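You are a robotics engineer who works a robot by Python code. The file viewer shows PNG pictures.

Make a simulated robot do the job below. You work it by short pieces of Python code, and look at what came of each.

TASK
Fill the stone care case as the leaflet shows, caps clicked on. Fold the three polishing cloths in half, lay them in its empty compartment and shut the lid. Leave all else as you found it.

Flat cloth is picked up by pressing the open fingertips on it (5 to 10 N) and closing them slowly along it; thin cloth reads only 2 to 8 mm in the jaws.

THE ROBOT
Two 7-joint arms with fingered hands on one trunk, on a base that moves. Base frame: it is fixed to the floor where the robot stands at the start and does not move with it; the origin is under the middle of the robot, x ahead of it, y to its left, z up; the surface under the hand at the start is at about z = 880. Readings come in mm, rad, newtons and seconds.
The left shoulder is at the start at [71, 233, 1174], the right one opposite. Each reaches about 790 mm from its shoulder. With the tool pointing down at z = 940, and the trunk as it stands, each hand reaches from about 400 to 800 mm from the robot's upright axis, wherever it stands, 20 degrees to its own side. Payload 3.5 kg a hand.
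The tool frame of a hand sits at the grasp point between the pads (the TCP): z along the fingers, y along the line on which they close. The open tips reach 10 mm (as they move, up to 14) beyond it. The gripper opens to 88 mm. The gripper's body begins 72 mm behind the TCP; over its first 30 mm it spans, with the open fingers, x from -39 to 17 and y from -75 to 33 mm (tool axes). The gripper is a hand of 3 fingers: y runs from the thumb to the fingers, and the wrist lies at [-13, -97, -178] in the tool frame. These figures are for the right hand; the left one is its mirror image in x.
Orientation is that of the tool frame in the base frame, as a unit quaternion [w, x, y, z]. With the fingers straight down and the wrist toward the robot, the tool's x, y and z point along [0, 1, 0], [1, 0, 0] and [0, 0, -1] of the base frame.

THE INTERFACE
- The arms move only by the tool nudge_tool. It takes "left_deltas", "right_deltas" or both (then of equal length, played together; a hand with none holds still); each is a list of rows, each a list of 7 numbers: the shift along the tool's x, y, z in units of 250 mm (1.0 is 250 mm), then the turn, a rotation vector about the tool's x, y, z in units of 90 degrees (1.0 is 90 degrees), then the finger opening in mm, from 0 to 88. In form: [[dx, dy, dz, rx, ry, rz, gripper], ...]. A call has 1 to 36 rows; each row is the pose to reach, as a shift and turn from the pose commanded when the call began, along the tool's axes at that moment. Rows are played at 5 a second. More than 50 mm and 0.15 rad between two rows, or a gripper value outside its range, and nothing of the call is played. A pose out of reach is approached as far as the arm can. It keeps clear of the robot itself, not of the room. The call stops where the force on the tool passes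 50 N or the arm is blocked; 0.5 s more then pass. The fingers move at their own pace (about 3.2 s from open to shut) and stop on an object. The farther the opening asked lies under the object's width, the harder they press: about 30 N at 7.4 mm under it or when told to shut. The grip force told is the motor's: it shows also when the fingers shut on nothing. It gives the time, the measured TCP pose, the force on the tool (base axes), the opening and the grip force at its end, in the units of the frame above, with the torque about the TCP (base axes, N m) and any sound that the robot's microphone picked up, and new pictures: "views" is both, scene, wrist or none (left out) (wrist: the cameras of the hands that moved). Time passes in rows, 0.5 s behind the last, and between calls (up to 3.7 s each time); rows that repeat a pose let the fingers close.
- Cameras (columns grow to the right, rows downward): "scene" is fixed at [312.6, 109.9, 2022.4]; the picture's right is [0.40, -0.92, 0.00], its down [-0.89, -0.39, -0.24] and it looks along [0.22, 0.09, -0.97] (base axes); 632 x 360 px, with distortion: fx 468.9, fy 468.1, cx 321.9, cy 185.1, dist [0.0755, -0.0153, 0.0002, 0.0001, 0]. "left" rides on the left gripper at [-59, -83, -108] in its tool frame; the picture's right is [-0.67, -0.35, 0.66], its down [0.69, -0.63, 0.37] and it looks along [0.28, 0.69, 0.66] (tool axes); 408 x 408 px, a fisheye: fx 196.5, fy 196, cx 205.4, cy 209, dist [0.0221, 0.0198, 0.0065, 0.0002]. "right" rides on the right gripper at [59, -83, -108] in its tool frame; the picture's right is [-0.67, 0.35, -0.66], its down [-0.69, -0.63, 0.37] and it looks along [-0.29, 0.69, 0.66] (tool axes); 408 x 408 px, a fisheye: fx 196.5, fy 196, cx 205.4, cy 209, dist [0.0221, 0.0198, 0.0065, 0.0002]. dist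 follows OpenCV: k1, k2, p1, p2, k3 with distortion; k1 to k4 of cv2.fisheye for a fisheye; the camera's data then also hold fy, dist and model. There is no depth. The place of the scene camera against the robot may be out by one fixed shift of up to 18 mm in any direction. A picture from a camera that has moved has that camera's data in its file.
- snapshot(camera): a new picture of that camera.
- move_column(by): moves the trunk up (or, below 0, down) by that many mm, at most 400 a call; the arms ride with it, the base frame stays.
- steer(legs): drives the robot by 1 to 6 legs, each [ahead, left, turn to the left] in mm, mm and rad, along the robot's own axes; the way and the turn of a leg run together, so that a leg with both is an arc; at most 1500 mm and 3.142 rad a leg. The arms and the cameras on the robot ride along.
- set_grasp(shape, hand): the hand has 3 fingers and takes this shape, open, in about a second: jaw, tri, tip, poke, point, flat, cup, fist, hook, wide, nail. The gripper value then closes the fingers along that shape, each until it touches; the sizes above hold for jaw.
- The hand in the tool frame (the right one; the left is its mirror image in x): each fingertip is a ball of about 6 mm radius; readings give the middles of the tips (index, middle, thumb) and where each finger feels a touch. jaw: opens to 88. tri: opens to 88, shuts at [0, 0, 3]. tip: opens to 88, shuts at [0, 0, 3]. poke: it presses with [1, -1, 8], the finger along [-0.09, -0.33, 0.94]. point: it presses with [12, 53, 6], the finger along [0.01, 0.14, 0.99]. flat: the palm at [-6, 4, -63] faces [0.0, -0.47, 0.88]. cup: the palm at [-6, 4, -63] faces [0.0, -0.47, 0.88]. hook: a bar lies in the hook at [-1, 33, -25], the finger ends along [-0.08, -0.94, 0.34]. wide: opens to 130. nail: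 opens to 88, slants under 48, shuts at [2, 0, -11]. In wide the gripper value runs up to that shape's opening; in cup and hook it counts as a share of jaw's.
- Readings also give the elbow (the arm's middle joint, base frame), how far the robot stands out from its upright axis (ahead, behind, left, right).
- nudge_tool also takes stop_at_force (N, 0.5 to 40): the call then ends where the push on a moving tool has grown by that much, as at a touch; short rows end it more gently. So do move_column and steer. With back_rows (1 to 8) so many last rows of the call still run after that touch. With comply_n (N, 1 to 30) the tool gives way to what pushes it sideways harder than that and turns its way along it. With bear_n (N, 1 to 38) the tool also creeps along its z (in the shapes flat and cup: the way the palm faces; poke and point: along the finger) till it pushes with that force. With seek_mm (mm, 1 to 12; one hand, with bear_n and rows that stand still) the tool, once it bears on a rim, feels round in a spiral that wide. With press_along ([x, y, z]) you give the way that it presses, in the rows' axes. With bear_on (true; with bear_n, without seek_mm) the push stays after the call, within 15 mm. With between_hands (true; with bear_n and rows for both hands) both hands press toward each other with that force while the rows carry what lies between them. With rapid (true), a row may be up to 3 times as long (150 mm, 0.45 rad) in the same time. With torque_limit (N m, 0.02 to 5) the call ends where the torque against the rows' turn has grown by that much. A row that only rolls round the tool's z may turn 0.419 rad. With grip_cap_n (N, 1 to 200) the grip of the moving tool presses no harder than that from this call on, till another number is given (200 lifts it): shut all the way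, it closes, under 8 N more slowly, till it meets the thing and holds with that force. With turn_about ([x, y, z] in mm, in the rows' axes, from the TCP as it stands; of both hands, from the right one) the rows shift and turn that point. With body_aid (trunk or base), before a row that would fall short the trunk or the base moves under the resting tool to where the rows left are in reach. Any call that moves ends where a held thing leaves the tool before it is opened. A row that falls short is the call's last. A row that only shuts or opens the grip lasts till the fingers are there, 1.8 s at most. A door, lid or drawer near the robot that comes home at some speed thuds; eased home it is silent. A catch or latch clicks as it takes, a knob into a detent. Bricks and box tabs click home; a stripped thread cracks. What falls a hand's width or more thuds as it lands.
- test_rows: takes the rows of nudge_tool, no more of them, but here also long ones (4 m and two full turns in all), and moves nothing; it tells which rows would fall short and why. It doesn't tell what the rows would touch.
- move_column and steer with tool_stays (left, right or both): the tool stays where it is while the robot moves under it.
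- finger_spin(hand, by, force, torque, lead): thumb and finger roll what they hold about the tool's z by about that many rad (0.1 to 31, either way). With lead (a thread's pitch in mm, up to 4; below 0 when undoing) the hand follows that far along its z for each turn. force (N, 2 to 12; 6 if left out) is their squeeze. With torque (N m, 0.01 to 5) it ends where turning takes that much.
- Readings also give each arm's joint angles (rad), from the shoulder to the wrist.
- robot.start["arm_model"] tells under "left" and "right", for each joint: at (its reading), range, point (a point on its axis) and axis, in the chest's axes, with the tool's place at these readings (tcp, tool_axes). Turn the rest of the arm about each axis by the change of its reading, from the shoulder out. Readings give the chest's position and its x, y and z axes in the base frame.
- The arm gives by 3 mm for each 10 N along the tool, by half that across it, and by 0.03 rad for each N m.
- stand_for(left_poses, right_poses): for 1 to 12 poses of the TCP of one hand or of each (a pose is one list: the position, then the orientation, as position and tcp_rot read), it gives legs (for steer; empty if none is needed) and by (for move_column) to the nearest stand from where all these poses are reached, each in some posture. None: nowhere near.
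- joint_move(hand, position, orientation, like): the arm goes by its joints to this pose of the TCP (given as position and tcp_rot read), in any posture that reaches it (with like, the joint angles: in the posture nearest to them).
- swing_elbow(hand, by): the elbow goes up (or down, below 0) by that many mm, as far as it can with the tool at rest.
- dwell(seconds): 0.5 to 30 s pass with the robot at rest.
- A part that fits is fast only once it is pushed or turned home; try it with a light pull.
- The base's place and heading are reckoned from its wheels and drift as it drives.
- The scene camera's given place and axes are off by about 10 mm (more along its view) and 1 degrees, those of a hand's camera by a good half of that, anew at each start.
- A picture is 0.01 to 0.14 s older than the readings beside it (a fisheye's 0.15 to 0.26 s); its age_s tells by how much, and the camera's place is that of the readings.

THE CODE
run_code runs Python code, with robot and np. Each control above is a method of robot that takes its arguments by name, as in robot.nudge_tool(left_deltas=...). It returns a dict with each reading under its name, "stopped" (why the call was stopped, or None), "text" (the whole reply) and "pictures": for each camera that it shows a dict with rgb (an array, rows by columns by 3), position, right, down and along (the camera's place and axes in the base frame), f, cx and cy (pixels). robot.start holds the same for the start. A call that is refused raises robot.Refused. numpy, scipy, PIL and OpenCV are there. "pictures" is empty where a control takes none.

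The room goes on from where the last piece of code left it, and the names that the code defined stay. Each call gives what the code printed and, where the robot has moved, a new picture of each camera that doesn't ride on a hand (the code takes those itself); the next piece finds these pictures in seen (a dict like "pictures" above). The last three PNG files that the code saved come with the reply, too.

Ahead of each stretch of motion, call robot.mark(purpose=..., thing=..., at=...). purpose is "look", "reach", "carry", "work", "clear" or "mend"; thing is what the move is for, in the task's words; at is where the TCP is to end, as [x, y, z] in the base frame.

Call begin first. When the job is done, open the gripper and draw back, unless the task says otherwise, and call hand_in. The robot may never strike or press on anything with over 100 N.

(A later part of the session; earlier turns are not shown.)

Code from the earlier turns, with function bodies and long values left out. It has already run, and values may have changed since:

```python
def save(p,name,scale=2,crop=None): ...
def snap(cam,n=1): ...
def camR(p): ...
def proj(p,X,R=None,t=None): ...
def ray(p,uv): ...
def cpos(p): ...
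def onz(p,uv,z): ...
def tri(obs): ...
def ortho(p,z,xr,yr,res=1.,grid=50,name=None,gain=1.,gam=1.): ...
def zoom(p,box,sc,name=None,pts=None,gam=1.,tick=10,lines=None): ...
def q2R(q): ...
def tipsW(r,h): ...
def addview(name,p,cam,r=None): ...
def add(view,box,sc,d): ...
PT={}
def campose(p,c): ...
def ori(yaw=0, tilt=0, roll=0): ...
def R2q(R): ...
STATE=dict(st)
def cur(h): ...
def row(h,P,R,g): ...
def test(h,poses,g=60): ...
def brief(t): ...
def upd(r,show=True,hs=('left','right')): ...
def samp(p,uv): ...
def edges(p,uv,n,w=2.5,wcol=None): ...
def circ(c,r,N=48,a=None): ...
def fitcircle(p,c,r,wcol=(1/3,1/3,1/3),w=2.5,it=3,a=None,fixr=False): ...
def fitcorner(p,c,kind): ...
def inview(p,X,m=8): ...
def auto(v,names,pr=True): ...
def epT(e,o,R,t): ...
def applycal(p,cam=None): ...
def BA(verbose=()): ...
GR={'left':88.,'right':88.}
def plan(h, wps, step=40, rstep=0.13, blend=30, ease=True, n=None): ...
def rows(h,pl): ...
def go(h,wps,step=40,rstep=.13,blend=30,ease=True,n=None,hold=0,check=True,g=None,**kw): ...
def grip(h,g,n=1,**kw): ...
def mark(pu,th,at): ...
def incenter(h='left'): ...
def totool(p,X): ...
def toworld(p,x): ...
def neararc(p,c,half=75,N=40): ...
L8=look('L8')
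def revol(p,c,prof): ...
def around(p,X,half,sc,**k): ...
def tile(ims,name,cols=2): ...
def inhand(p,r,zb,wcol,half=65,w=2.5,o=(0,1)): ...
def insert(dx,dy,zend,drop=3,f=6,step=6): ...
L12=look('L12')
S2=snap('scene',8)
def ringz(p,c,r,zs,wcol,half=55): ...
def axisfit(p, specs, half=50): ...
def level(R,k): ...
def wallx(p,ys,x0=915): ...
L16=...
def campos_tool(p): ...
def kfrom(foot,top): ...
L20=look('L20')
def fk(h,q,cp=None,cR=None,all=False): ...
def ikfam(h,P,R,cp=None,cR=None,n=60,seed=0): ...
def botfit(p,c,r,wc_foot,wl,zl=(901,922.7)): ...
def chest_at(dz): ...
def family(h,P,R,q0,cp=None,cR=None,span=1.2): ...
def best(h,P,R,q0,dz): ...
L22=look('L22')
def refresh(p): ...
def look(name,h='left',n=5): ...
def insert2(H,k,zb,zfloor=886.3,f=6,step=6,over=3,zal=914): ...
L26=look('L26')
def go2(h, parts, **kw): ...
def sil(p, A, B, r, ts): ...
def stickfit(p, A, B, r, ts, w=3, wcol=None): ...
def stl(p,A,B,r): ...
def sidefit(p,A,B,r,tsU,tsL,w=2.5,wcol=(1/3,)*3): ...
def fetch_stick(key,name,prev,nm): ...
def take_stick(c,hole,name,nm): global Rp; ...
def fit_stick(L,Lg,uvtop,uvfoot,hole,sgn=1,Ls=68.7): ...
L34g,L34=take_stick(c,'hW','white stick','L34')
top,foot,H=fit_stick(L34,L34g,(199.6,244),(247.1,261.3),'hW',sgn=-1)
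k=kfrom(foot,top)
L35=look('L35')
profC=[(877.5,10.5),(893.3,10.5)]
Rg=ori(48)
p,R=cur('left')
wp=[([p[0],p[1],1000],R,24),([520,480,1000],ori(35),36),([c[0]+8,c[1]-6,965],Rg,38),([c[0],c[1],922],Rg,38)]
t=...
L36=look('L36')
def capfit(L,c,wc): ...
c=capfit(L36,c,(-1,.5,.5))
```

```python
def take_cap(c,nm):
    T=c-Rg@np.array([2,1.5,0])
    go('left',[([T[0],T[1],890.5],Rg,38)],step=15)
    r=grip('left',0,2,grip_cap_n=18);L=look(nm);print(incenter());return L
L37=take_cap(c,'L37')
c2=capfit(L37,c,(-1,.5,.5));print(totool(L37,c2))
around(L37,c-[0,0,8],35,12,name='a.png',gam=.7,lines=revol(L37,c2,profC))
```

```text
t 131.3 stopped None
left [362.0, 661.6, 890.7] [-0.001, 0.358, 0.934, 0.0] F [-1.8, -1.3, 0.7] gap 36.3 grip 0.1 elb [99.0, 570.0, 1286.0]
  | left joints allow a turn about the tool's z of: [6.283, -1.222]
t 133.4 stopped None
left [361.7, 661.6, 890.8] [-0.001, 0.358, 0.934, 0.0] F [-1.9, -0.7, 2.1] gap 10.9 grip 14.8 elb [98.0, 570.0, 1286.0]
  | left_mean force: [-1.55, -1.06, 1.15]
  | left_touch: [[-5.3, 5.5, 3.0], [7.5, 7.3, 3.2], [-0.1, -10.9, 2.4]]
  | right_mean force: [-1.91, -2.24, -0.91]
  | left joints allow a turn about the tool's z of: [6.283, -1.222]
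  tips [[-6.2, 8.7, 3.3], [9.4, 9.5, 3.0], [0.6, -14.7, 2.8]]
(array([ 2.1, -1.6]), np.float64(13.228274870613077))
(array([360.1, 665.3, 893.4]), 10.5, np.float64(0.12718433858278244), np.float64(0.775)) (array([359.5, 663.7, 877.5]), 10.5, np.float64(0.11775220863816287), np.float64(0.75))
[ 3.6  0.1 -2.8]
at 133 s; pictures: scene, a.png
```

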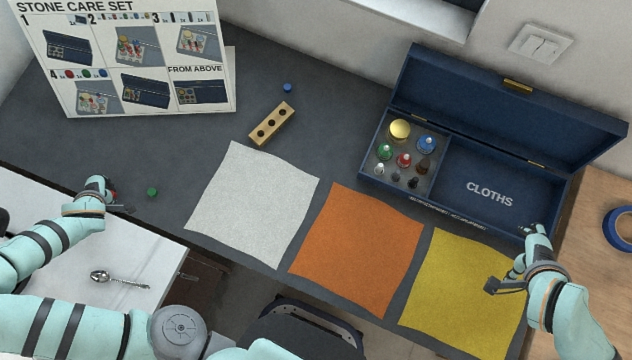

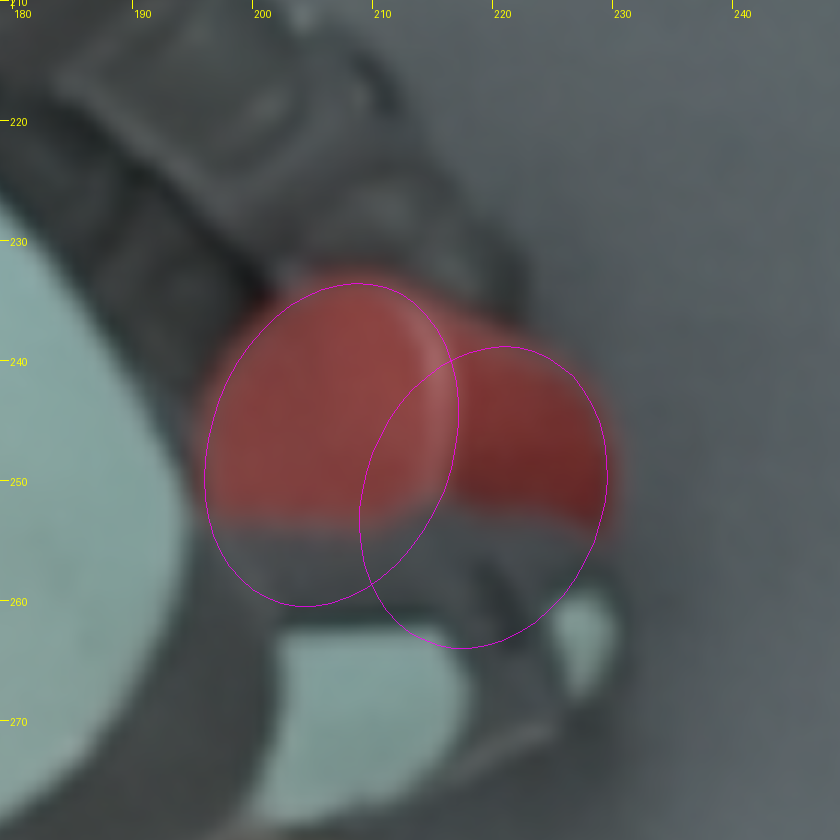

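```python
Rp=ori(0);T=PT['hR']-Rp@np.array([3.4,0,0]);p,R=cur('left')
mark('carry','red cap',[T[0],T[1],960])
go('left',[([p[0]+6,p[1]-2,950],Rg),([520,470,1000],ori(30)),([T[0]-4,T[1]+12,1015],Rp),([T[0],T[1],992],Rp)],blend=35)
L38=look('L38');print(incenter())
cw=toworld(L38,totool(L37,c2))
profN=[(933,15),(946,7.5),(953,7.5),(960.5,3)]
around(L38,[T[0],T[1]+3,965],50,11,name='a.png',gam=.7,lines=revol(L38,PT['hR'],profN)+revol(L38,cw,[(cw[2],10.5),(cw[2]-16,10.5)]))
```

```text
t 139.2 stopped None
left [721.4, 32.0, 993.8] [0.0, 0.707, 0.707, 0.0] F [-0.2, -0.3, -0.3] gap 10.5 grip 12.6 elb [463.0, 285.0, 1148.0]
  | left_touch: [[-2.8, 9.2, 3.9], [7.2, 6.7, 5.7], [0.8, -10.8, 3.3]]
  | left joints allow a turn about the tool's z of: [1.396, -0.873]
(array([ 1.9, -1.4]), np.float64(13.760675140615373))
at 139 s; pictures: scene, a.png
```

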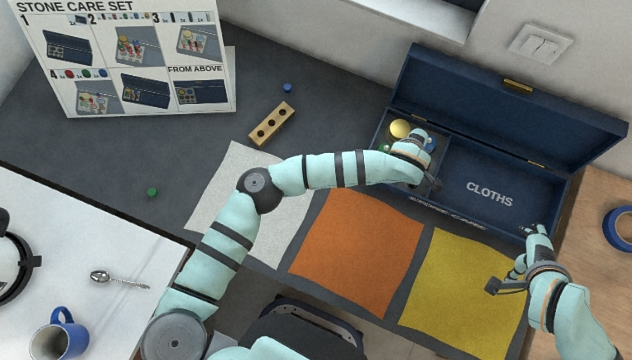

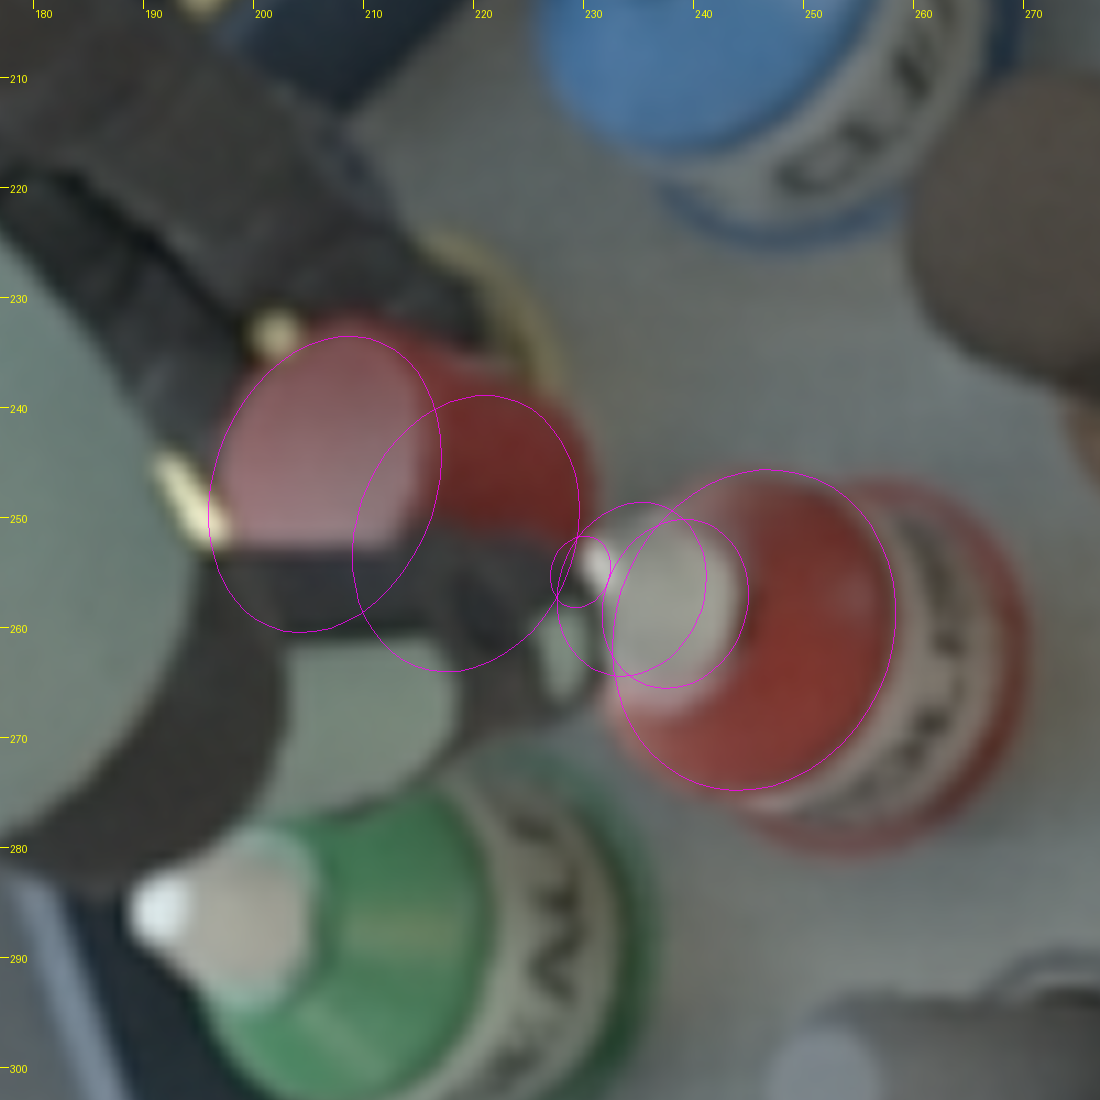

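```python
for L,cc,wf,wl,r in((L12,PT['tipR'],(-1,.5,.5),(0,1,0),15),(L22,np.array([433.9,511.1,0]),(.5,-1,.5),(1,0,0),18),(L8,PT['tipB'],(1,0,-1),(1,0,0),20.9)):
    b=fitcircle(L,[cc[0],cc[1],922.7],r+.1,wcol=wl,a=neararc(L,[cc[0],cc[1],922],55),w=3,fixr=True)[0]
    print(b,ringz(L,b,7.5,np.arange(930,944,.25),-np.array(wl),60),fitcircle(L,[b[0],b[1],937.5],7.5,wcol=-np.array(wl),a=neararc(L,b,95),w=2.5))
cc=PT['hR']
print('label',fitcircle(L38,[cc[0],cc[1],931.5],15.1,wcol=(0,1,0),a=neararc(L38,cc,55),w=3,fixr=True))
print('nozzle',fitcircle(L38,[cc[0],cc[1],946.3],7.5,wcol=(0,-1,0),a=neararc(L38,cc,95),w=2.5))
def capin(L,cw,wc):
    a0=np.arctan2(*(cpos(L)-cw)[[1,0]])
    top=fitcircle(L,cw,10.7,wcol=wc,w=3,a=a0+np.radians(np.linspace(110,250,30)),fixr=True)
    bot=fitcircle(L,cw-[0,0,16],10.7,wcol=wc,w=3,a=a0+np.radians(np.linspace(5,85,30)),fixr=True)
    return top,bot
for L in(L37,L38):
    t_,b_=capin(L,toworld(L,totool(L37,c2)),(-1,.5,.5));print(t_,b_,totool(L,t_[0]),totool(L,b_[0]))
print(fitcircle(L36,c,10.5,wcol=(-1,.5,.5),a=neararc(L36,c,100)+np.pi))
```

```text
[807.3 307.  922.7] 938.0 (array([807. , 306.6, 937.5]), np.float64(6.586111681019443), np.float64(0.09581497747814338), np.float64(1.0))
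[433.4 512.3 922.7] 938.0 (array([433.2, 511.9, 937.5]), np.float64(6.777250444452469), np.float64(0.051767940290956674), np.float64(1.0))
[824.3 226.6 922.7] 938.25 (array([824. , 226.1, 937.5]), np.float64(6.4852280658942325), np.float64(0.0937409212474748), np.float64(1.0))
label (array([724.4,  38.1, 931.5]), 15.1, np.float64(0.0536244053248013), np.float64(1.0))
nozzle (array([723.8,  39.3, 946.3]), np.float64(7.907318918384837), np.float64(0.24336142948070988), np.float64(1.0))
(array([359.9, 665. , 893.4]), 10.7, np.float64(0.07259784898447408), np.float64(0.9)) (array([359.4, 664. , 877.4]), 10.7, np.float64(0.07779714046404618), np.float64(1.0)) [ 3.9  0.5 -2.8] [ 3.6 -0.6 13.2]
(array([722.3,  34.4, 996.5]), 10.7, np.float64(0.16861800219782094), np.float64(0.7)) (array([721.4,  34.2, 980.5]), 10.7, np.float64(0.06894178699271868), np.float64(1.0)) [ 2.5  0.9 -2.8] [ 2.3 -0.  13.2]
(array([362.8, 664.3, 893.4]), np.float64(10.42675335905905), np.float64(0.08352168139334279), np.float64(1.0))
at 139 s; pictures: none, as the robot has not moved
```

```python
def capon(N,k,zb=13.2,zend=950.5,f=20):
    p,R=cur('left');R2=level(R,k);foot=np.r_[k[0]*zb+k[1],zb];T=np.array([N[0],N[1],0])-R2@foot
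    r=go2('left',[([([T[0],T[1],979],R2)],dict(step=8,ease=False)),([([T[0],T[1],zend],R2)],dict(step=3.5,ease=False))],stop_at_force=f)
    p,R=cur('left');print('rim',p+R@foot);return r
k=kfrom(np.array([2.3,.1,13.2]),np.array([2.45,.7,-2.8]))
mark('work','red cap',[724,36,960])
r=capon([724.2,38.6],k)
L39=look('L39');around(L39,[724,38,950],45,11,name='a.png',gam=.7)
```

```text
t 142.1 stopped None
left [723.4, 34.9, 958.2] [0.011, 0.708, 0.706, 0.016] F [1.3, -3.0, 17.3] gap 10.3 grip 17.6 elb [461.0, 289.0, 1126.0]
  | left_touch: [[-3.0, 4.7, 2.9], [8.4, 6.9, 2.5], [1.3, -12.3, 2.7]]
  | left joints allow a turn about the tool's z of: [1.396, -0.873]
  | heard: snap
rim [724.   37.3 945. ]
at 142 s; pictures: scene, a.png
```

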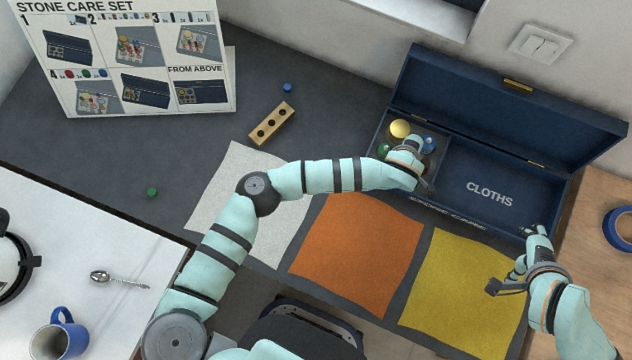

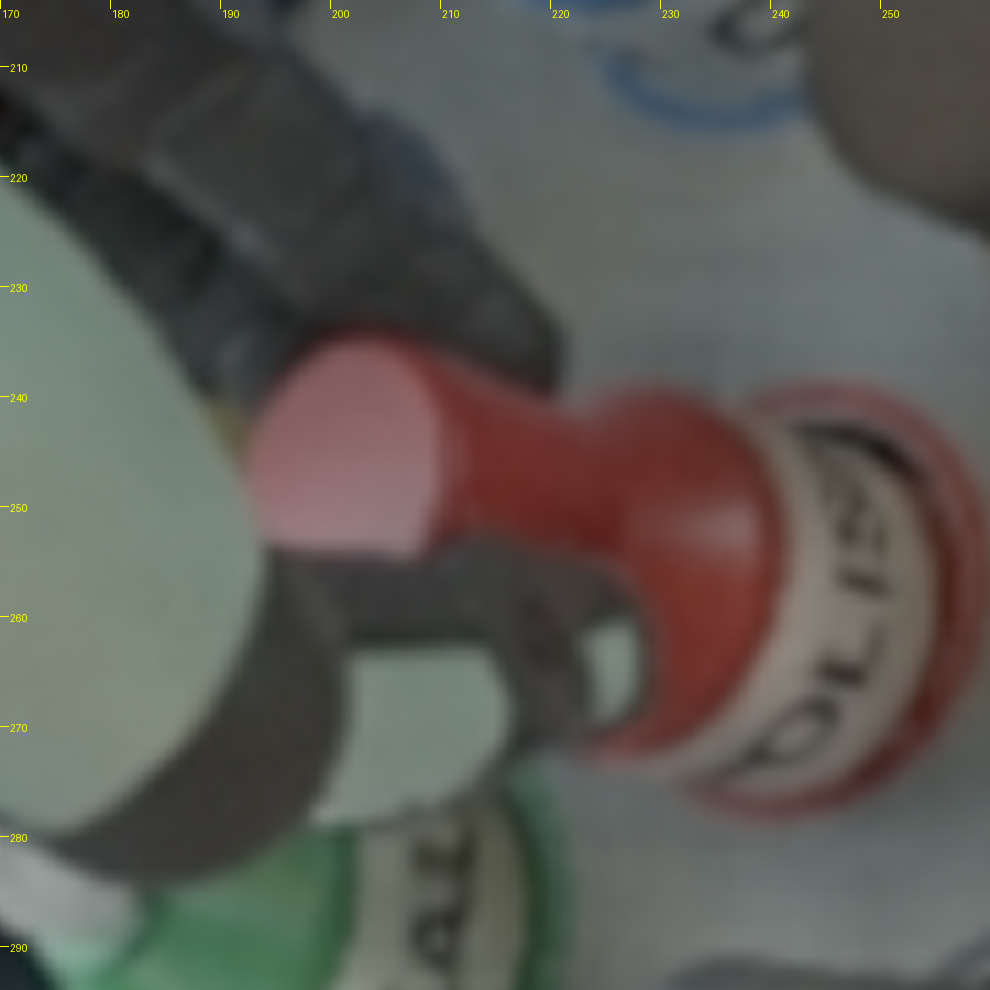

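```python
def rel(h,ds,g=None,**kw):
    # rows as base-frame shifts from the commanded pose
    p,R=cur(h);g=GR[h] if g is None else g
    gs=g if np.ndim(g) else [g]*len(ds)
    r=robot.nudge_tool(**{h+'_deltas':[list(R.T@np.array(d,float)/250)+[0,0,0,gg] for d,gg in zip(ds,gs)]},**kw);GR[h]=gs[-1];upd(r,hs=(h,));return r
rel('left',[[0,0,5],[0,0,9],[0,0,12.5]])
L40=look('L40')
def labelz(L,c,r,wl,zs=np.arange(924,945,.25)): return ringz(L,c,r,zs,wl)
print('label top z pressed',labelz(L39,[724.2,38],15.1,(0,1,0)),'pulled',labelz(L40,[724.2,38],15.1,(0,1,0)))
tile([zoom(L,(185,220,275,290),9,gam=.7) for L in(L39,L40)],'a.png')
```

```text
t 143.1 stopped None
left [724.0, 36.0, 963.1] [0.009, 0.707, 0.707, 0.015] F [-0.8, -0.5, -0.5] gap 9.9 grip 17.8 elb [462.0, 290.0, 1129.0]
  | left_touch: [[0.1, 5.9, 3.5], [7.4, 6.3, 3.4], [-0.5, -11.9, 2.6]]
  | left joints allow a turn about the tool's z of: [1.396, -0.873]
Traceback (most recent call last):
  File "code62", line 10, in <module>
    print('label top z pressed',labelz(L39,[724.2,38],15.1,(0,1,0)),'pulled',labelz(L40,[724.2,38],15.1,(0,1,0)))
                                ~~~~~~^^^^^^^^^^^^^^^^^^^^^^^^^^^^^
  File "code62", line 9, in labelz
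    def labelz(L,c,r,wl,zs=np.arange(924,945,.25)): return ringz(L,c,r,zs,wl)
                                                           ~~~~~^^^^^^^^^^^^^
  File "code26", line 3, in ringz
    a=neararc(p,c,half);out=[]
  File "code17", line 3, in neararc
    d=cpos(p)-np.array(c);a0=np.arctan2(d[1],d[0]);return a0+np.radians(np.linspace(-half,half,N))
      ~~~~~~~^~~~~~~~~~~~
ValueError: operands could not be broadcast together with shapes (3,) (2,)
at 143 s; pictures: scene
```

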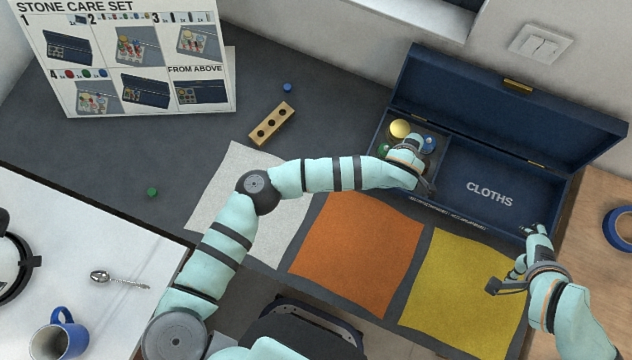

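```python
print('label top z pressed',labelz(L39,[724.2,38,930],15.1,(0,1,0)),'pulled',labelz(L40,[724.2,38,930],15.1,(0,1,0)))
tile([zoom(L,(185,220,275,290),9,gam=.7) for L in(L39,L40)],'a.png')
```

```text
label top z pressed 933.25 pulled 938.5
at 143 s; pictures: a.png
```

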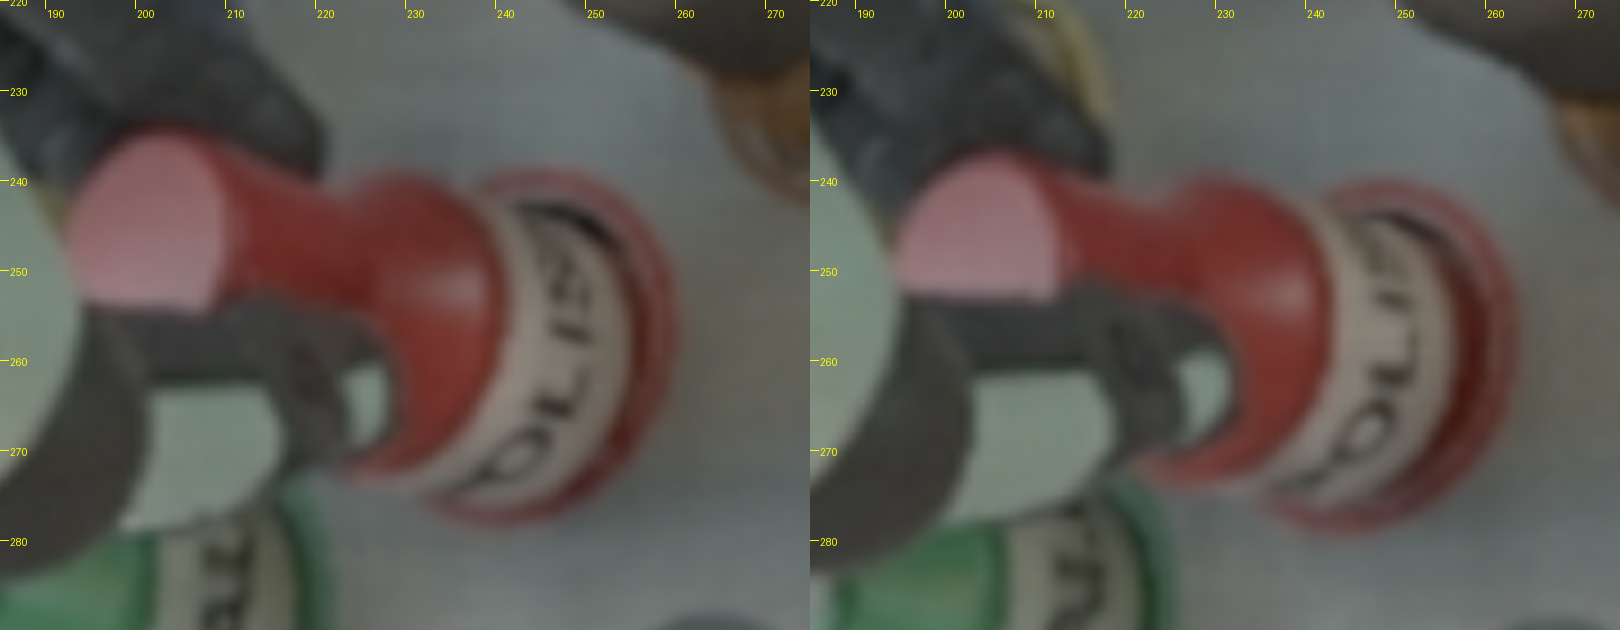

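```python
rel('left',[[0,0,-2.5],[0,0,-4.8]])
p,R=cur('left');mark('clear','red cap',[p[0],p[1],1000]);grip('left',32)
c=PT['capG'].copy();Rg=ori(38);p,R=cur('left')
wp=[([p[0],p[1],1008],R,32),([540,400,1005],ori(28),38),([c[0]+8,c[1]-6,965],Rg,38),([c[0],c[1],922],Rg,38)]
t=test('left',[(w[0],w[1]) for w in wp]+[([c[0],c[1],889],Rg),([c[0]+5,c[1],950],Rg),([540,400,1000],ori(25)),([724,89,1010],ori(-8)),([724,89,960],ori(-8))]);print(brief(t))
assert t.startswith('every')
mark('reach','green cap',[c[0],c[1],890.5])
go('left',wp,blend=35)
L41=look('L41')
c=capfit(L41,c,(.5,-1,.5))
around(L41,c-[0,0,8],40,11,name='a.png',gam=.7,lines=revol(L41,c,profC))
```

```text
t 144.2 stopped None
left [723.3, 35.7, 960.3] [0.009, 0.707, 0.707, 0.015] F [-0.2, -0.9, 4.4] gap 9.4 grip 18.0 elb [462.0, 290.0, 1127.0]
  | left_touch: [[-0.3, 5.1, 1.9], [7.8, 5.8, 3.3], [1.4, -12.8, 2.9]]
  | left joints allow a turn about the tool's z of: [1.396, -0.873]
t 146.4 stopped None
left [724.0, 36.2, 959.9] [0.009, 0.707, 0.707, 0.015] F [-1.2, -0.2, -0.5] gap 33.6 grip 0.1 elb [462.0, 290.0, 1127.0]
  | left_mean force: [-0.94, -0.17, 0.45]
  | right_mean force: [-1.56, -1.99, 0.88]
  | left joints allow a turn about the tool's z of: [1.396, -0.873]
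  tips [[-5.3, 22.1, 2.8], [9.5, 21.9, 3.7], [1.7, -23.5, 2.2]]
every row is in reach
t 151.5 stopped None
left [405.8, 576.9, 917.5] [0.003, 0.44, 0.898, -0.002] F [-2.2, -0.4, 1.4] gap 37.6 grip 0.1 elb [114.0, 569.0, 1294.0]
  | left joints allow a turn about the tool's z of: [6.283, -1.047]
(array([406.2, 575.6, 893.4]), 10.5, np.float64(0.10208394853546907), np.float64(1.0)) (array([406.1, 575.6, 877.5]), 10.5, np.float64(0.11915358103877471), np.float64(1.0))
at 152 s; pictures: scene, a.png
```

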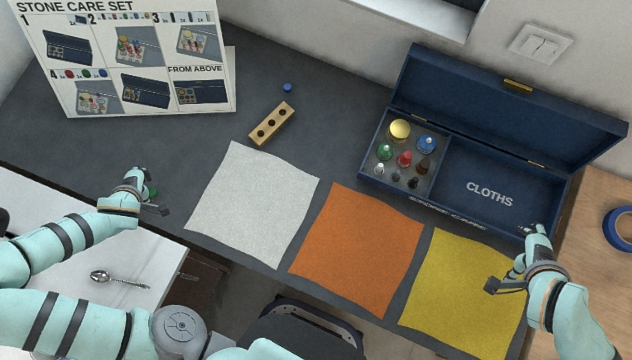

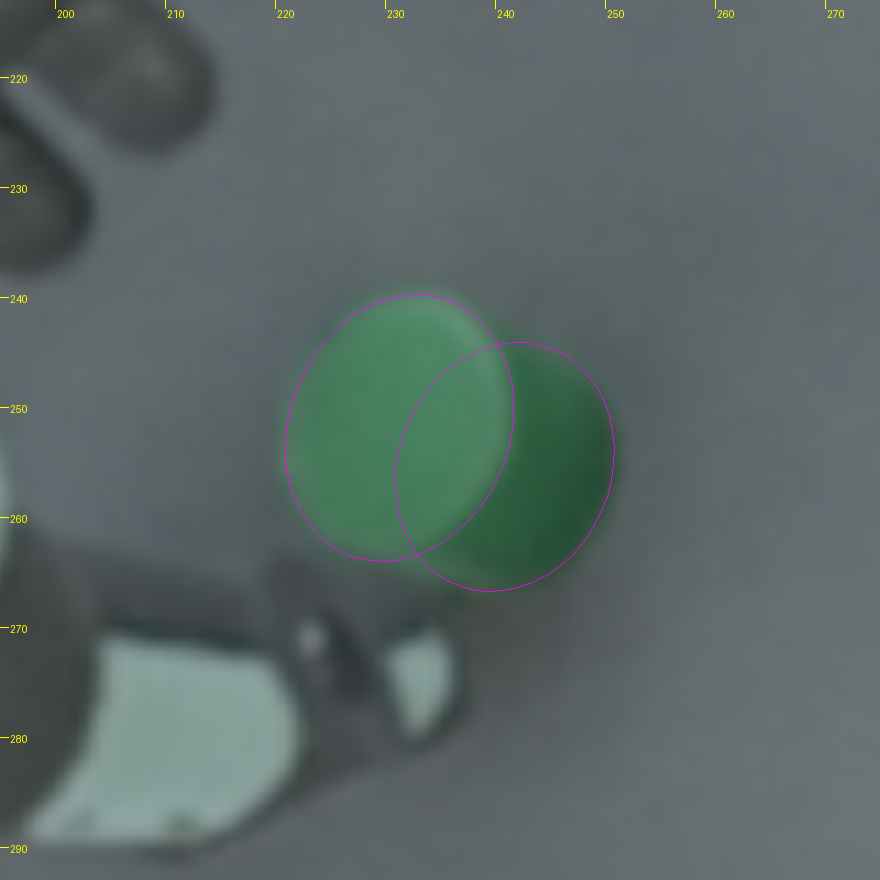

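```python
L42=take_cap(c,'L42')
t_,b_=capin(L42,c,(.5,-1,.5));top0=totool(L42,t_[0]);print(top0,totool(L42,b_[0]))
assert STATE['left_finger_gap']>6
Rp=ori(-10);T=PT['hG']+[.5,1,0]-Rp@np.array([2.8,0,0]);p,R=cur('left')
mark('carry','green cap',[T[0],T[1],960])
go('left',[([p[0]+6,p[1]-2,950],Rg),([545,400,1000],ori(22)),([T[0]-4,T[1]+12,1015],Rp),([T[0],T[1],992],Rp)],blend=35)
L43=look('L43');print(incenter())
def measure_cap(L,top0,cc,r,wl,wc):
    lb=fitcircle(L,[cc[0],cc[1],931.5],r+.1,wcol=wl,a=neararc(L,cc,55),w=3.5,fixr=True)
    nz=fitcircle(L,[lb[0][0],lb[0][1],946.8],7.3,wcol=-np.array(wl),a=neararc(L,cc,80),w=2.5,fixr=True)
    t_,b_=capin(L,toworld(L,top0),wc);print('label',lb,'\nnozzle',nz,'\ncap',t_,b_,totool(L,t_[0]),totool(L,b_[0]))
    around(L,[cc[0],cc[1],967],45,11,name='a.png',gam=.7,lines=[proj(L,circ(q[0],q[1],50)) for q in(lb,nz,t_,b_)])
    return lb[0],nz[0],totool(L,t_[0]),totool(L,b_[0])
lb,nz,top,foot=measure_cap(L43,top0,PT['hG']+[.5,1,0],18,(1,0,0),(.5,-1,.5))
```

```text
t 152.6 stopped None
left [406.4, 573.2, 890.7] [-0.001, 0.44, 0.898, 0.0] F [-1.3, -0.9, 0.6] gap 37.6 grip 0.1 elb [130.0, 579.0, 1279.0]
  | left joints allow a turn about the tool's z of: [6.283, -0.873]
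t 154.9 stopped None
left [406.5, 573.3, 891.1] [-0.001, 0.44, 0.898, 0.0] F [-1.3, -1.0, 0.8] gap 12.0 grip 13.0 elb [130.0, 579.0, 1279.0]
  | left_mean force: [-1.32, -0.98, 0.71]
  | left_touch: [[-3.2, 6.8, 3.0], [9.2, 8.0, 3.8], [0.5, -10.5, 2.9]]
  | right_mean force: [-0.12, -4.47, -0.75]
  | left joints allow a turn about the tool's z of: [6.283, -0.873]
  tips [[-5.3, 10.5, 3.5], [8.3, 10.9, 3.8], [-1.1, -14.0, 1.6]]
(array([ 1.8, -0.9]), np.float64(13.439809952244767))
[ 4.5  1.4 -2.5] [ 4.2  0.5 13.5]
t 159.2 stopped None
left [723.4, 86.2, 991.2] [-0.004, 0.765, 0.643, 0.001] F [-0.9, -2.3, 0.3] gap 10.5 grip 17.7 elb [460.1, 346.0, 1139.0]
  | left_touch: [[-4.3, 6.0, 3.2], [8.5, 8.7, 5.1], [0.9, -10.1, 1.9]]
  | left joints allow a turn about the tool's z of: [1.396, -1.222]
(array([ 3.8, -0.8]), np.float64(12.89810726876345))
label (array([725.9,  90. , 931.5]), 18.1, np.float64(0.0704453412430622), np.float64(1.0)) 
nozzle (array([725.7,  90.2, 946.8]), 7.3, np.float64(0.08026860504280348), np.float64(0.775)) 
cap (array([725.9,  91.1, 993.6]), 10.7, np.float64(0.10644868861837106), np.float64(0.7333333333333333)) (array([725. ,  91.1, 977.6]), 10.7, np.float64(0.13260779845196197), np.float64(0.9333333333333333)) [ 5.5  1.7 -2.5] [ 5.3  1.  13.5]
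at 159 s; pictures: scene, a.png
```

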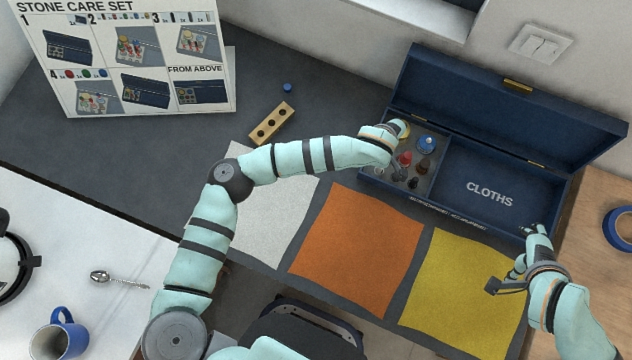

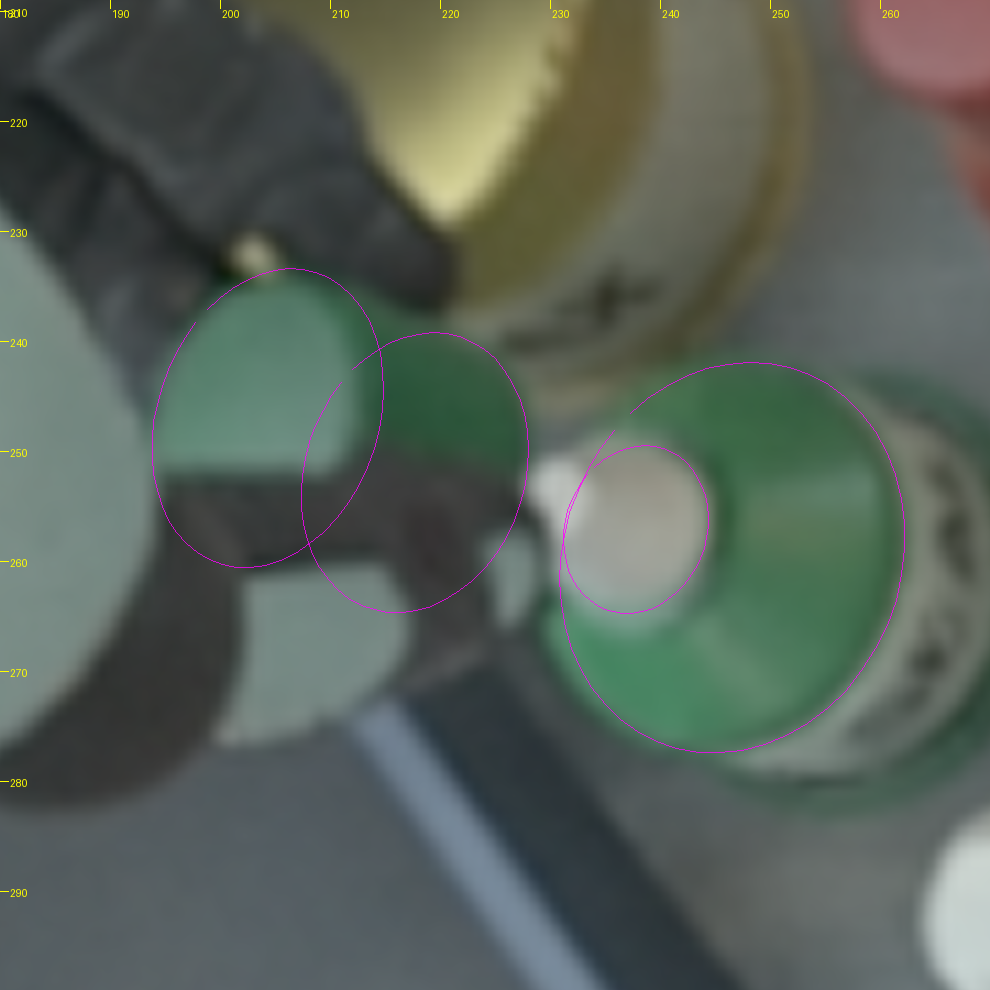

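```python
k=kfrom(foot,top);k[0]*=.6;k[1]=(foot[:2]+top[:2])/2-k[0]*(foot[2]+top[2])/2
mark('work','green cap',[724,86,960])
r=capon((lb+nz)/2,k,zb=13.5,zend=951)
L44=look('L44');around(L44,[725,90,950],45,11,name='a.png',gam=.7)
```

```text
t 161.6 stopped None
left [723.2, 84.7, 958.4] [0.013, 0.765, 0.643, 0.012] F [0.7, -0.1, 16.1] gap 10.9 grip 17.9 elb [457.0, 350.0, 1117.0]
  | left_touch: [[-4.0, 6.3, 3.4], [9.4, 8.3, 3.2], [-0.5, -9.9, 1.5]]
  | left joints allow a turn about the tool's z of: [1.396, -1.222]
  | heard: snap
rim [725.7  89.7 945. ]
at 162 s; pictures: scene, a.png
```

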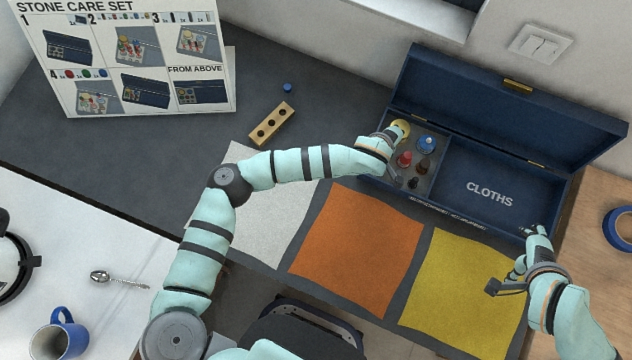

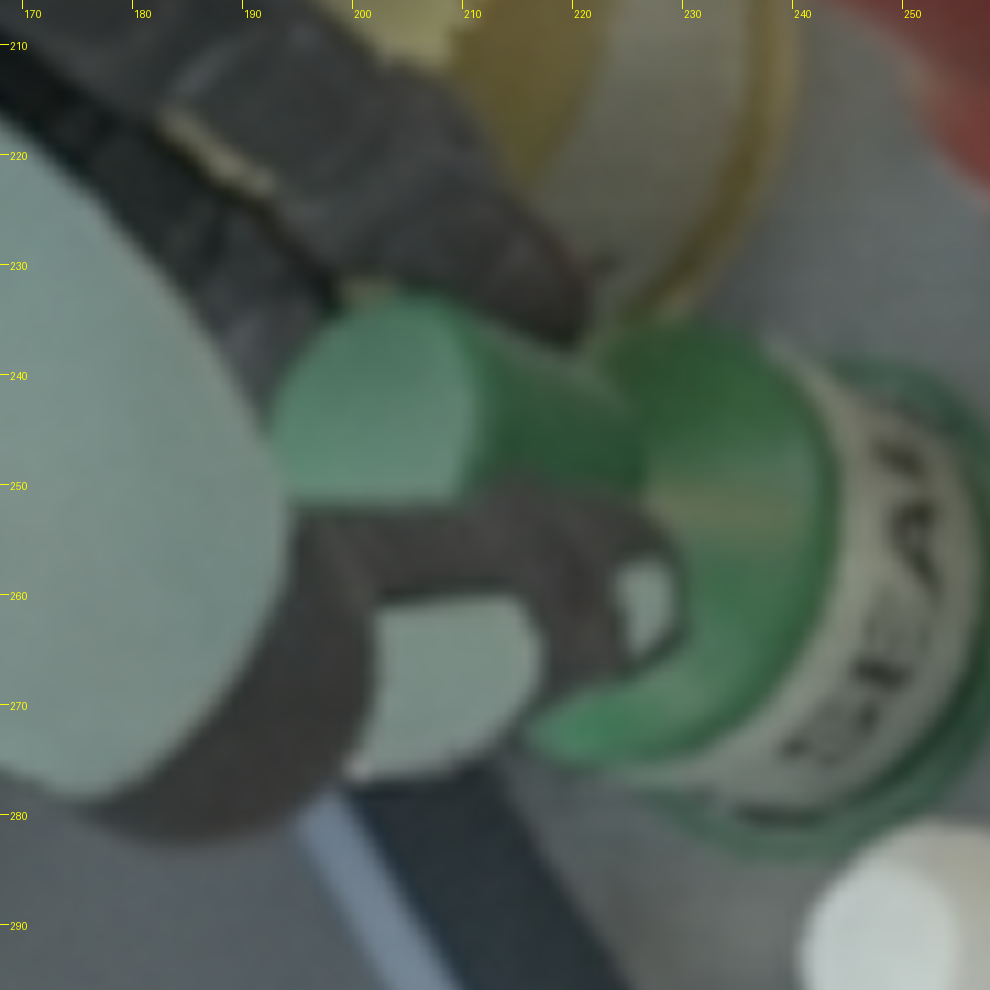

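```python
def pullcheck(Lp,cc,r,wl,nm):
    rel('left',[[0,0,5],[0,0,9],[0,0,12.5]]);L=look(nm)
    a,b=labelz(Lp,[cc[0],cc[1],930],r+.1,wl),labelz(L,[cc[0],cc[1],930],r+.1,wl);print('label z pressed',a,'pulled',b);return b-a
d=pullcheck(L44,lb,18,(1,0,0),'L45')
assert d>2
rel('left',[[0,0,-2],[0,0,-3.8]])
p,R=cur('left');mark('clear','green cap',[p[0],p[1],1000]);grip('left',32)
c=PT['capB'].copy();Rg=ori(8);p,R=cur('left')
mark('reach','blue cap',[c[0],c[1],890.5])
go('left',[([p[0],p[1],1008],R,32),([c[0]-8,c[1]-30,1008],Rg,38),([c[0],c[1],980],Rg,38)],blend=30)
r=upd(robot.move_column(by=-55))
L46=look('L46')
c=capfit(L46,c,(1,0,-1))
around(L46,c-[0,0,8],40,11,name='a.png',gam=.7,lines=revol(L46,c,profC))
print(brief(test('left',[([c[0],c[1],890],Rg),([c[0],c[1],1000],Rg),([775,120,1015],ori(-10)),([785,1,1015],ori(-20)),([785,1,950],ori(-20))])))
```

```text
t 163.2 stopped None
left [723.3, 85.2, 963.3] [0.011, 0.765, 0.643, 0.011] F [-0.8, -0.7, -0.1] gap 10.7 grip 17.9 elb [457.0, 352.0, 1120.0]
  | left_touch: [[-4.1, 6.1, 3.4], [10.0, 7.3, 3.7], [0.8, -9.8, 2.7]]
  | left joints allow a turn about the tool's z of: [1.396, -1.222]
label z pressed 930.75 pulled 935.0
t 163.9 stopped None
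left [723.0, 85.4, 960.3] [0.011, 0.765, 0.643, 0.011] F [0.4, -0.3, 1.1] gap 10.7 grip 18.1 elb [457.0, 352.0, 1118.0]
  | left_touch: [[-4.4, 5.8, 2.7], [9.7, 8.5, 2.7], [1.2, -9.4, 2.3]]
  | left joints allow a turn about the tool's z of: [1.396, -1.222]
t 165.2 stopped None
left [723.1, 85.5, 959.9] [0.011, 0.765, 0.643, 0.011] F [0.2, 0.0, 0.2] gap 31.1 grip 0.1 elb [457.0, 352.0, 1118.0]
  | left_mean force: [0.25, -0.18, 0.78]
  | right_mean force: [-1.28, -2.12, 1.63]
  | left joints allow a turn about the tool's z of: [1.396, -1.222]
  tips [[-5.8, 21.7, 2.4], [10.3, 21.7, 4.3], [0.6, -23.3, 2.5]]
t 168.8 stopped None
left [797.9, 391.4, 980.3] [0.0, 0.658, 0.753, 0.0] F [-1.1, -1.3, 0.5] gap 37.0 grip 0.2 elb [418.0, 459.1, 1135.0]
  | left joints allow a turn about the tool's z of: [0.698, -1.047]
t 170.0 stopped None
left [797.8, 392.0, 927.3] [0.0, 0.658, 0.753, 0.0] F [-0.6, -0.6, 0.3] gap 37.0 grip 0.0 elb [429.0, 470.0, 1037.0]
right [544.8, -200.9, 1111.7] [0.0, 0.709, 0.705, 0.002] F [-1.1, -1.7, -1.1] gap 87.8 grip 0.0 elb [288.0, -435.0, 1192.0]
(array([798.5, 392.3, 893.4]), 10.5, np.float64(0.10239756607724826), np.float64(1.0)) (array([797.9, 391.7, 877.5]), 10.5, np.float64(0.14467602910955027), np.float64(1.0))
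every row is in reach
at 170 s; pictures: scene, a.png
```

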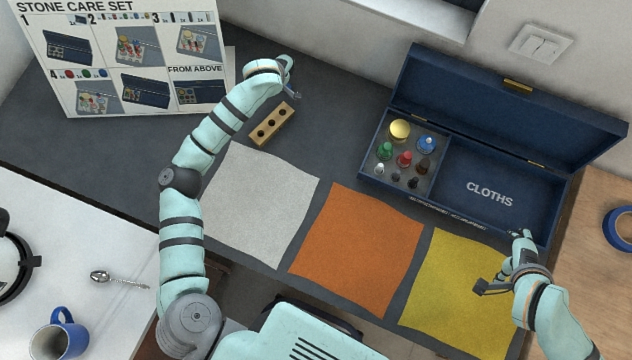

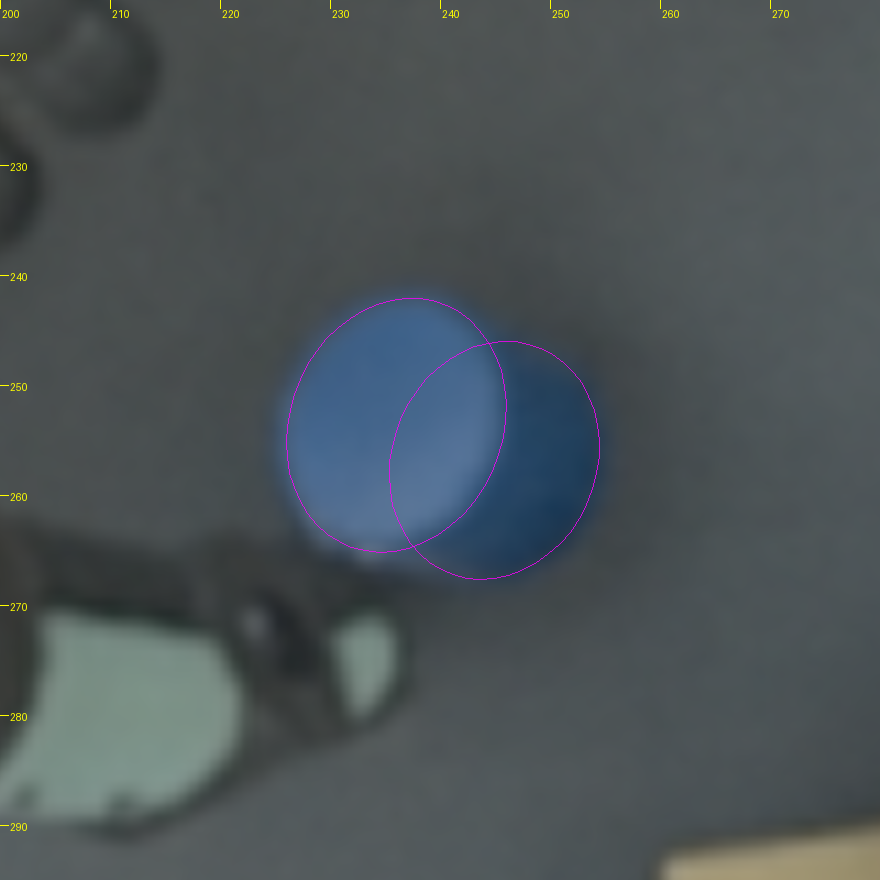

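```python
L47=take_cap(c,'L47')
t_,b_=capin(L47,c,(1,0,-1));top0=totool(L47,t_[0]);print(top0,totool(L47,b_[0]))
assert STATE['left_finger_gap']>6
Rp=ori(-20);T=PT['hB']+[.8,.8,0]-Rp@np.array([3.5,.5,0]);p,R=cur('left')
mark('carry','blue cap',[T[0],T[1],960])
go('left',[([p[0],p[1]-5,985],Rg),([778,130,1018],ori(-10)),([T[0]-1,T[1]+8,1015],Rp),([T[0],T[1],992],Rp)],blend=40)
L48=look('L48');print(incenter())
lb,nz,top,foot=measure_cap(L48,top0,PT['hB']+[.8,.8,0],20.9,(1,0,0),(1,0,-1))
```

```text
t 171.3 stopped None
left [796.9, 389.6, 890.3] [-0.001, 0.655, 0.755, -0.001] F [1.4, -1.5, 3.7] gap 37.4 grip 0.1 elb [425.0, 469.0, 1020.0]
  | left_touch: [-, [6.9, 23.2, 10.8], -]
  | left joints allow a turn about the tool's z of: [1.047, -1.222]
t 173.1 stopped None
left [797.5, 389.4, 890.2] [0.0, 0.655, 0.756, 0.0] F [1.3, -1.1, 3.5] gap 14.7 grip 17.6 elb [425.0, 468.0, 1019.9]
  | left_mean force: [1.32, -0.83, 4.56]
  | left_touch: [[-5.4, 11.0, 5.0], [6.8, 7.2, 3.0], [-1.5, -9.1, 2.6]]
  | right_mean force: [-2.99, -2.74, -0.34]
  | left joints allow a turn about the tool's z of: [1.047, -1.222]
  tips [[-4.7, 13.2, 3.2], [8.5, 9.4, 3.1], [-0.5, -12.6, 1.7]]
(array([-1.2,  0.5]), np.float64(13.146435075625574))
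[ 1.1  3.5 -3.4] [ 1.3  2.2 12.6]
t 177.5 stopped None
left [782.7, -0.1, 990.5] [0.001, 0.821, 0.571, 0.0] F [-1.4, -1.6, 1.2] gap 13.0 grip 18.1 elb [477.0, 225.0, 1100.0]
  | left_touch: [[-4.6, 10.3, 3.8], [6.4, 7.2, 3.1], [-1.4, -8.5, 2.4]]
  | left joints allow a turn about the tool's z of: [0.524, -0.524]
(array([-1.3,  0.2]), np.float64(13.45869024337579))
label (array([784.1,   2.5, 931.5]), 21.0, np.float64(0.09256969862309167), np.float64(1.0)) 
nozzle (array([784.5,   2.6, 946.8]), 7.3, np.float64(0.20523888010556768), np.float64(1.0)) 
cap (array([785.9,  -0.3, 993.8]), 10.7, np.float64(0.11703348372559574), np.float64(1.0)) (array([784.9,  -0.5, 977.8]), 10.7, np.float64(0.2292755872897983), np.float64(1.0)) [ 1.2  3.5 -3.4] [ 0.8  2.5 12.6]
at 178 s; pictures: scene, a.png
```

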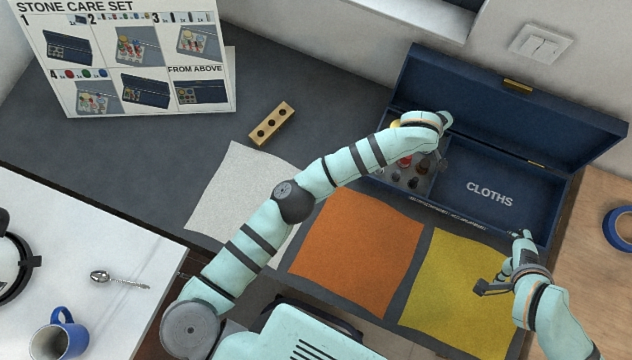

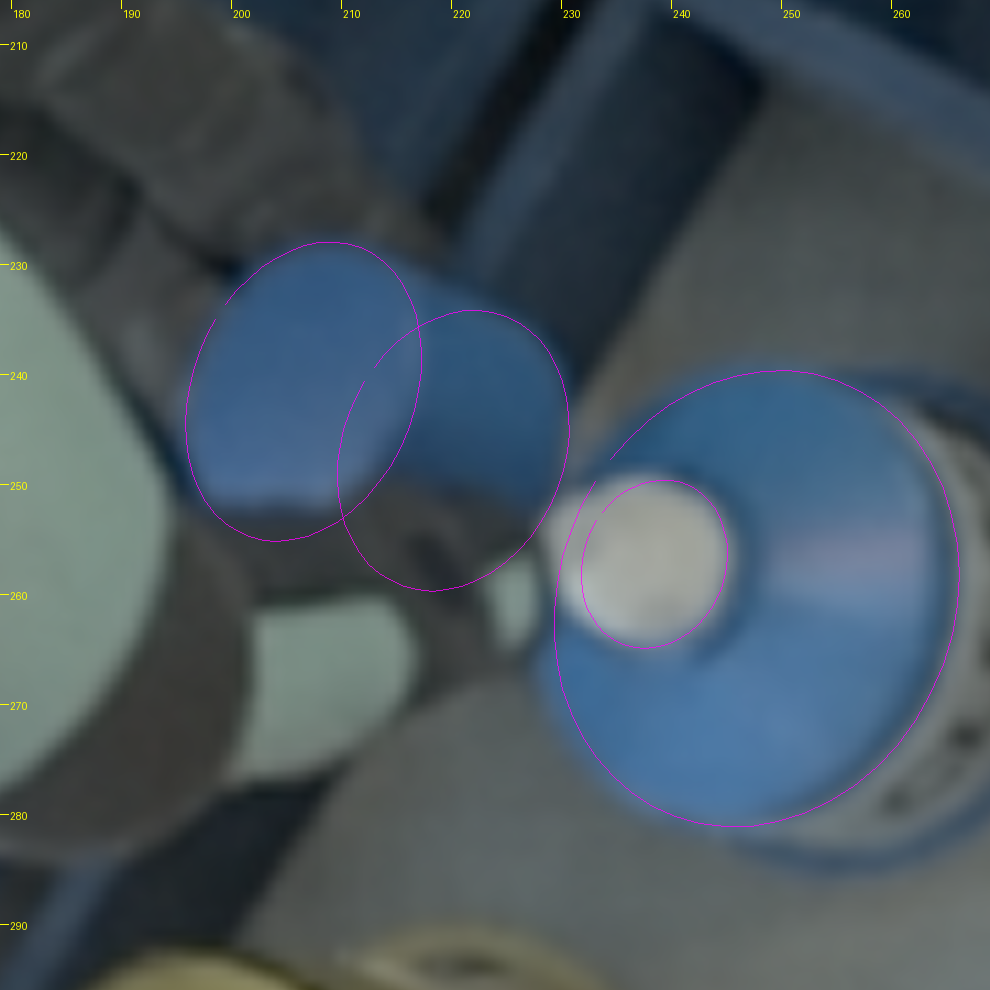

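```python
k=kfrom(foot,top);k[0]*=.6;k[1]=(foot[:2]+top[:2])/2-k[0]*(foot[2]+top[2])/2
mark('work','blue cap',[783,2,960])
r=capon((lb+nz)/2,k,zb=12.6,zend=950.3)
L49=look('L49');around(L49,[785,2,950],45,11,name='a.png',gam=.7)
if 'snap' in r['text'] and r['stopped'] is None: d=pullcheck(L49,lb,20.9,(1,0,0),'L50')
```

```text
t 180.0 stopped None
left [781.9, 2.7, 957.9] [0.01, 0.82, 0.571, 0.018] F [3.0, 0.6, 16.6] gap 13.2 grip 17.7 elb [479.0, 239.0, 1073.0]
  | left_touch: [[-4.0, 10.4, 2.6], [6.6, 8.1, 4.4], [-0.7, -8.9, 2.0]]
  | left joints allow a turn about the tool's z of: [0.698, -0.698]
  | heard: snap
rim [785.2   2.6 945.4]
t 180.9 stopped None
left [781.3, 2.7, 962.0] [0.007, 0.82, 0.571, 0.016] F [-1.5, -0.9, -0.1] gap 12.8 grip 18.0 elb [480.0, 240.0, 1075.0]
  | left_touch: [[-4.1, 10.4, 3.7], [6.3, 6.9, 3.1], [-1.4, -8.5, 2.5]]
  | left joints allow a turn about the tool's z of: [0.698, -0.698]
label z pressed 932.25 pulled 934.0
at 181 s; pictures: scene, a.png
```

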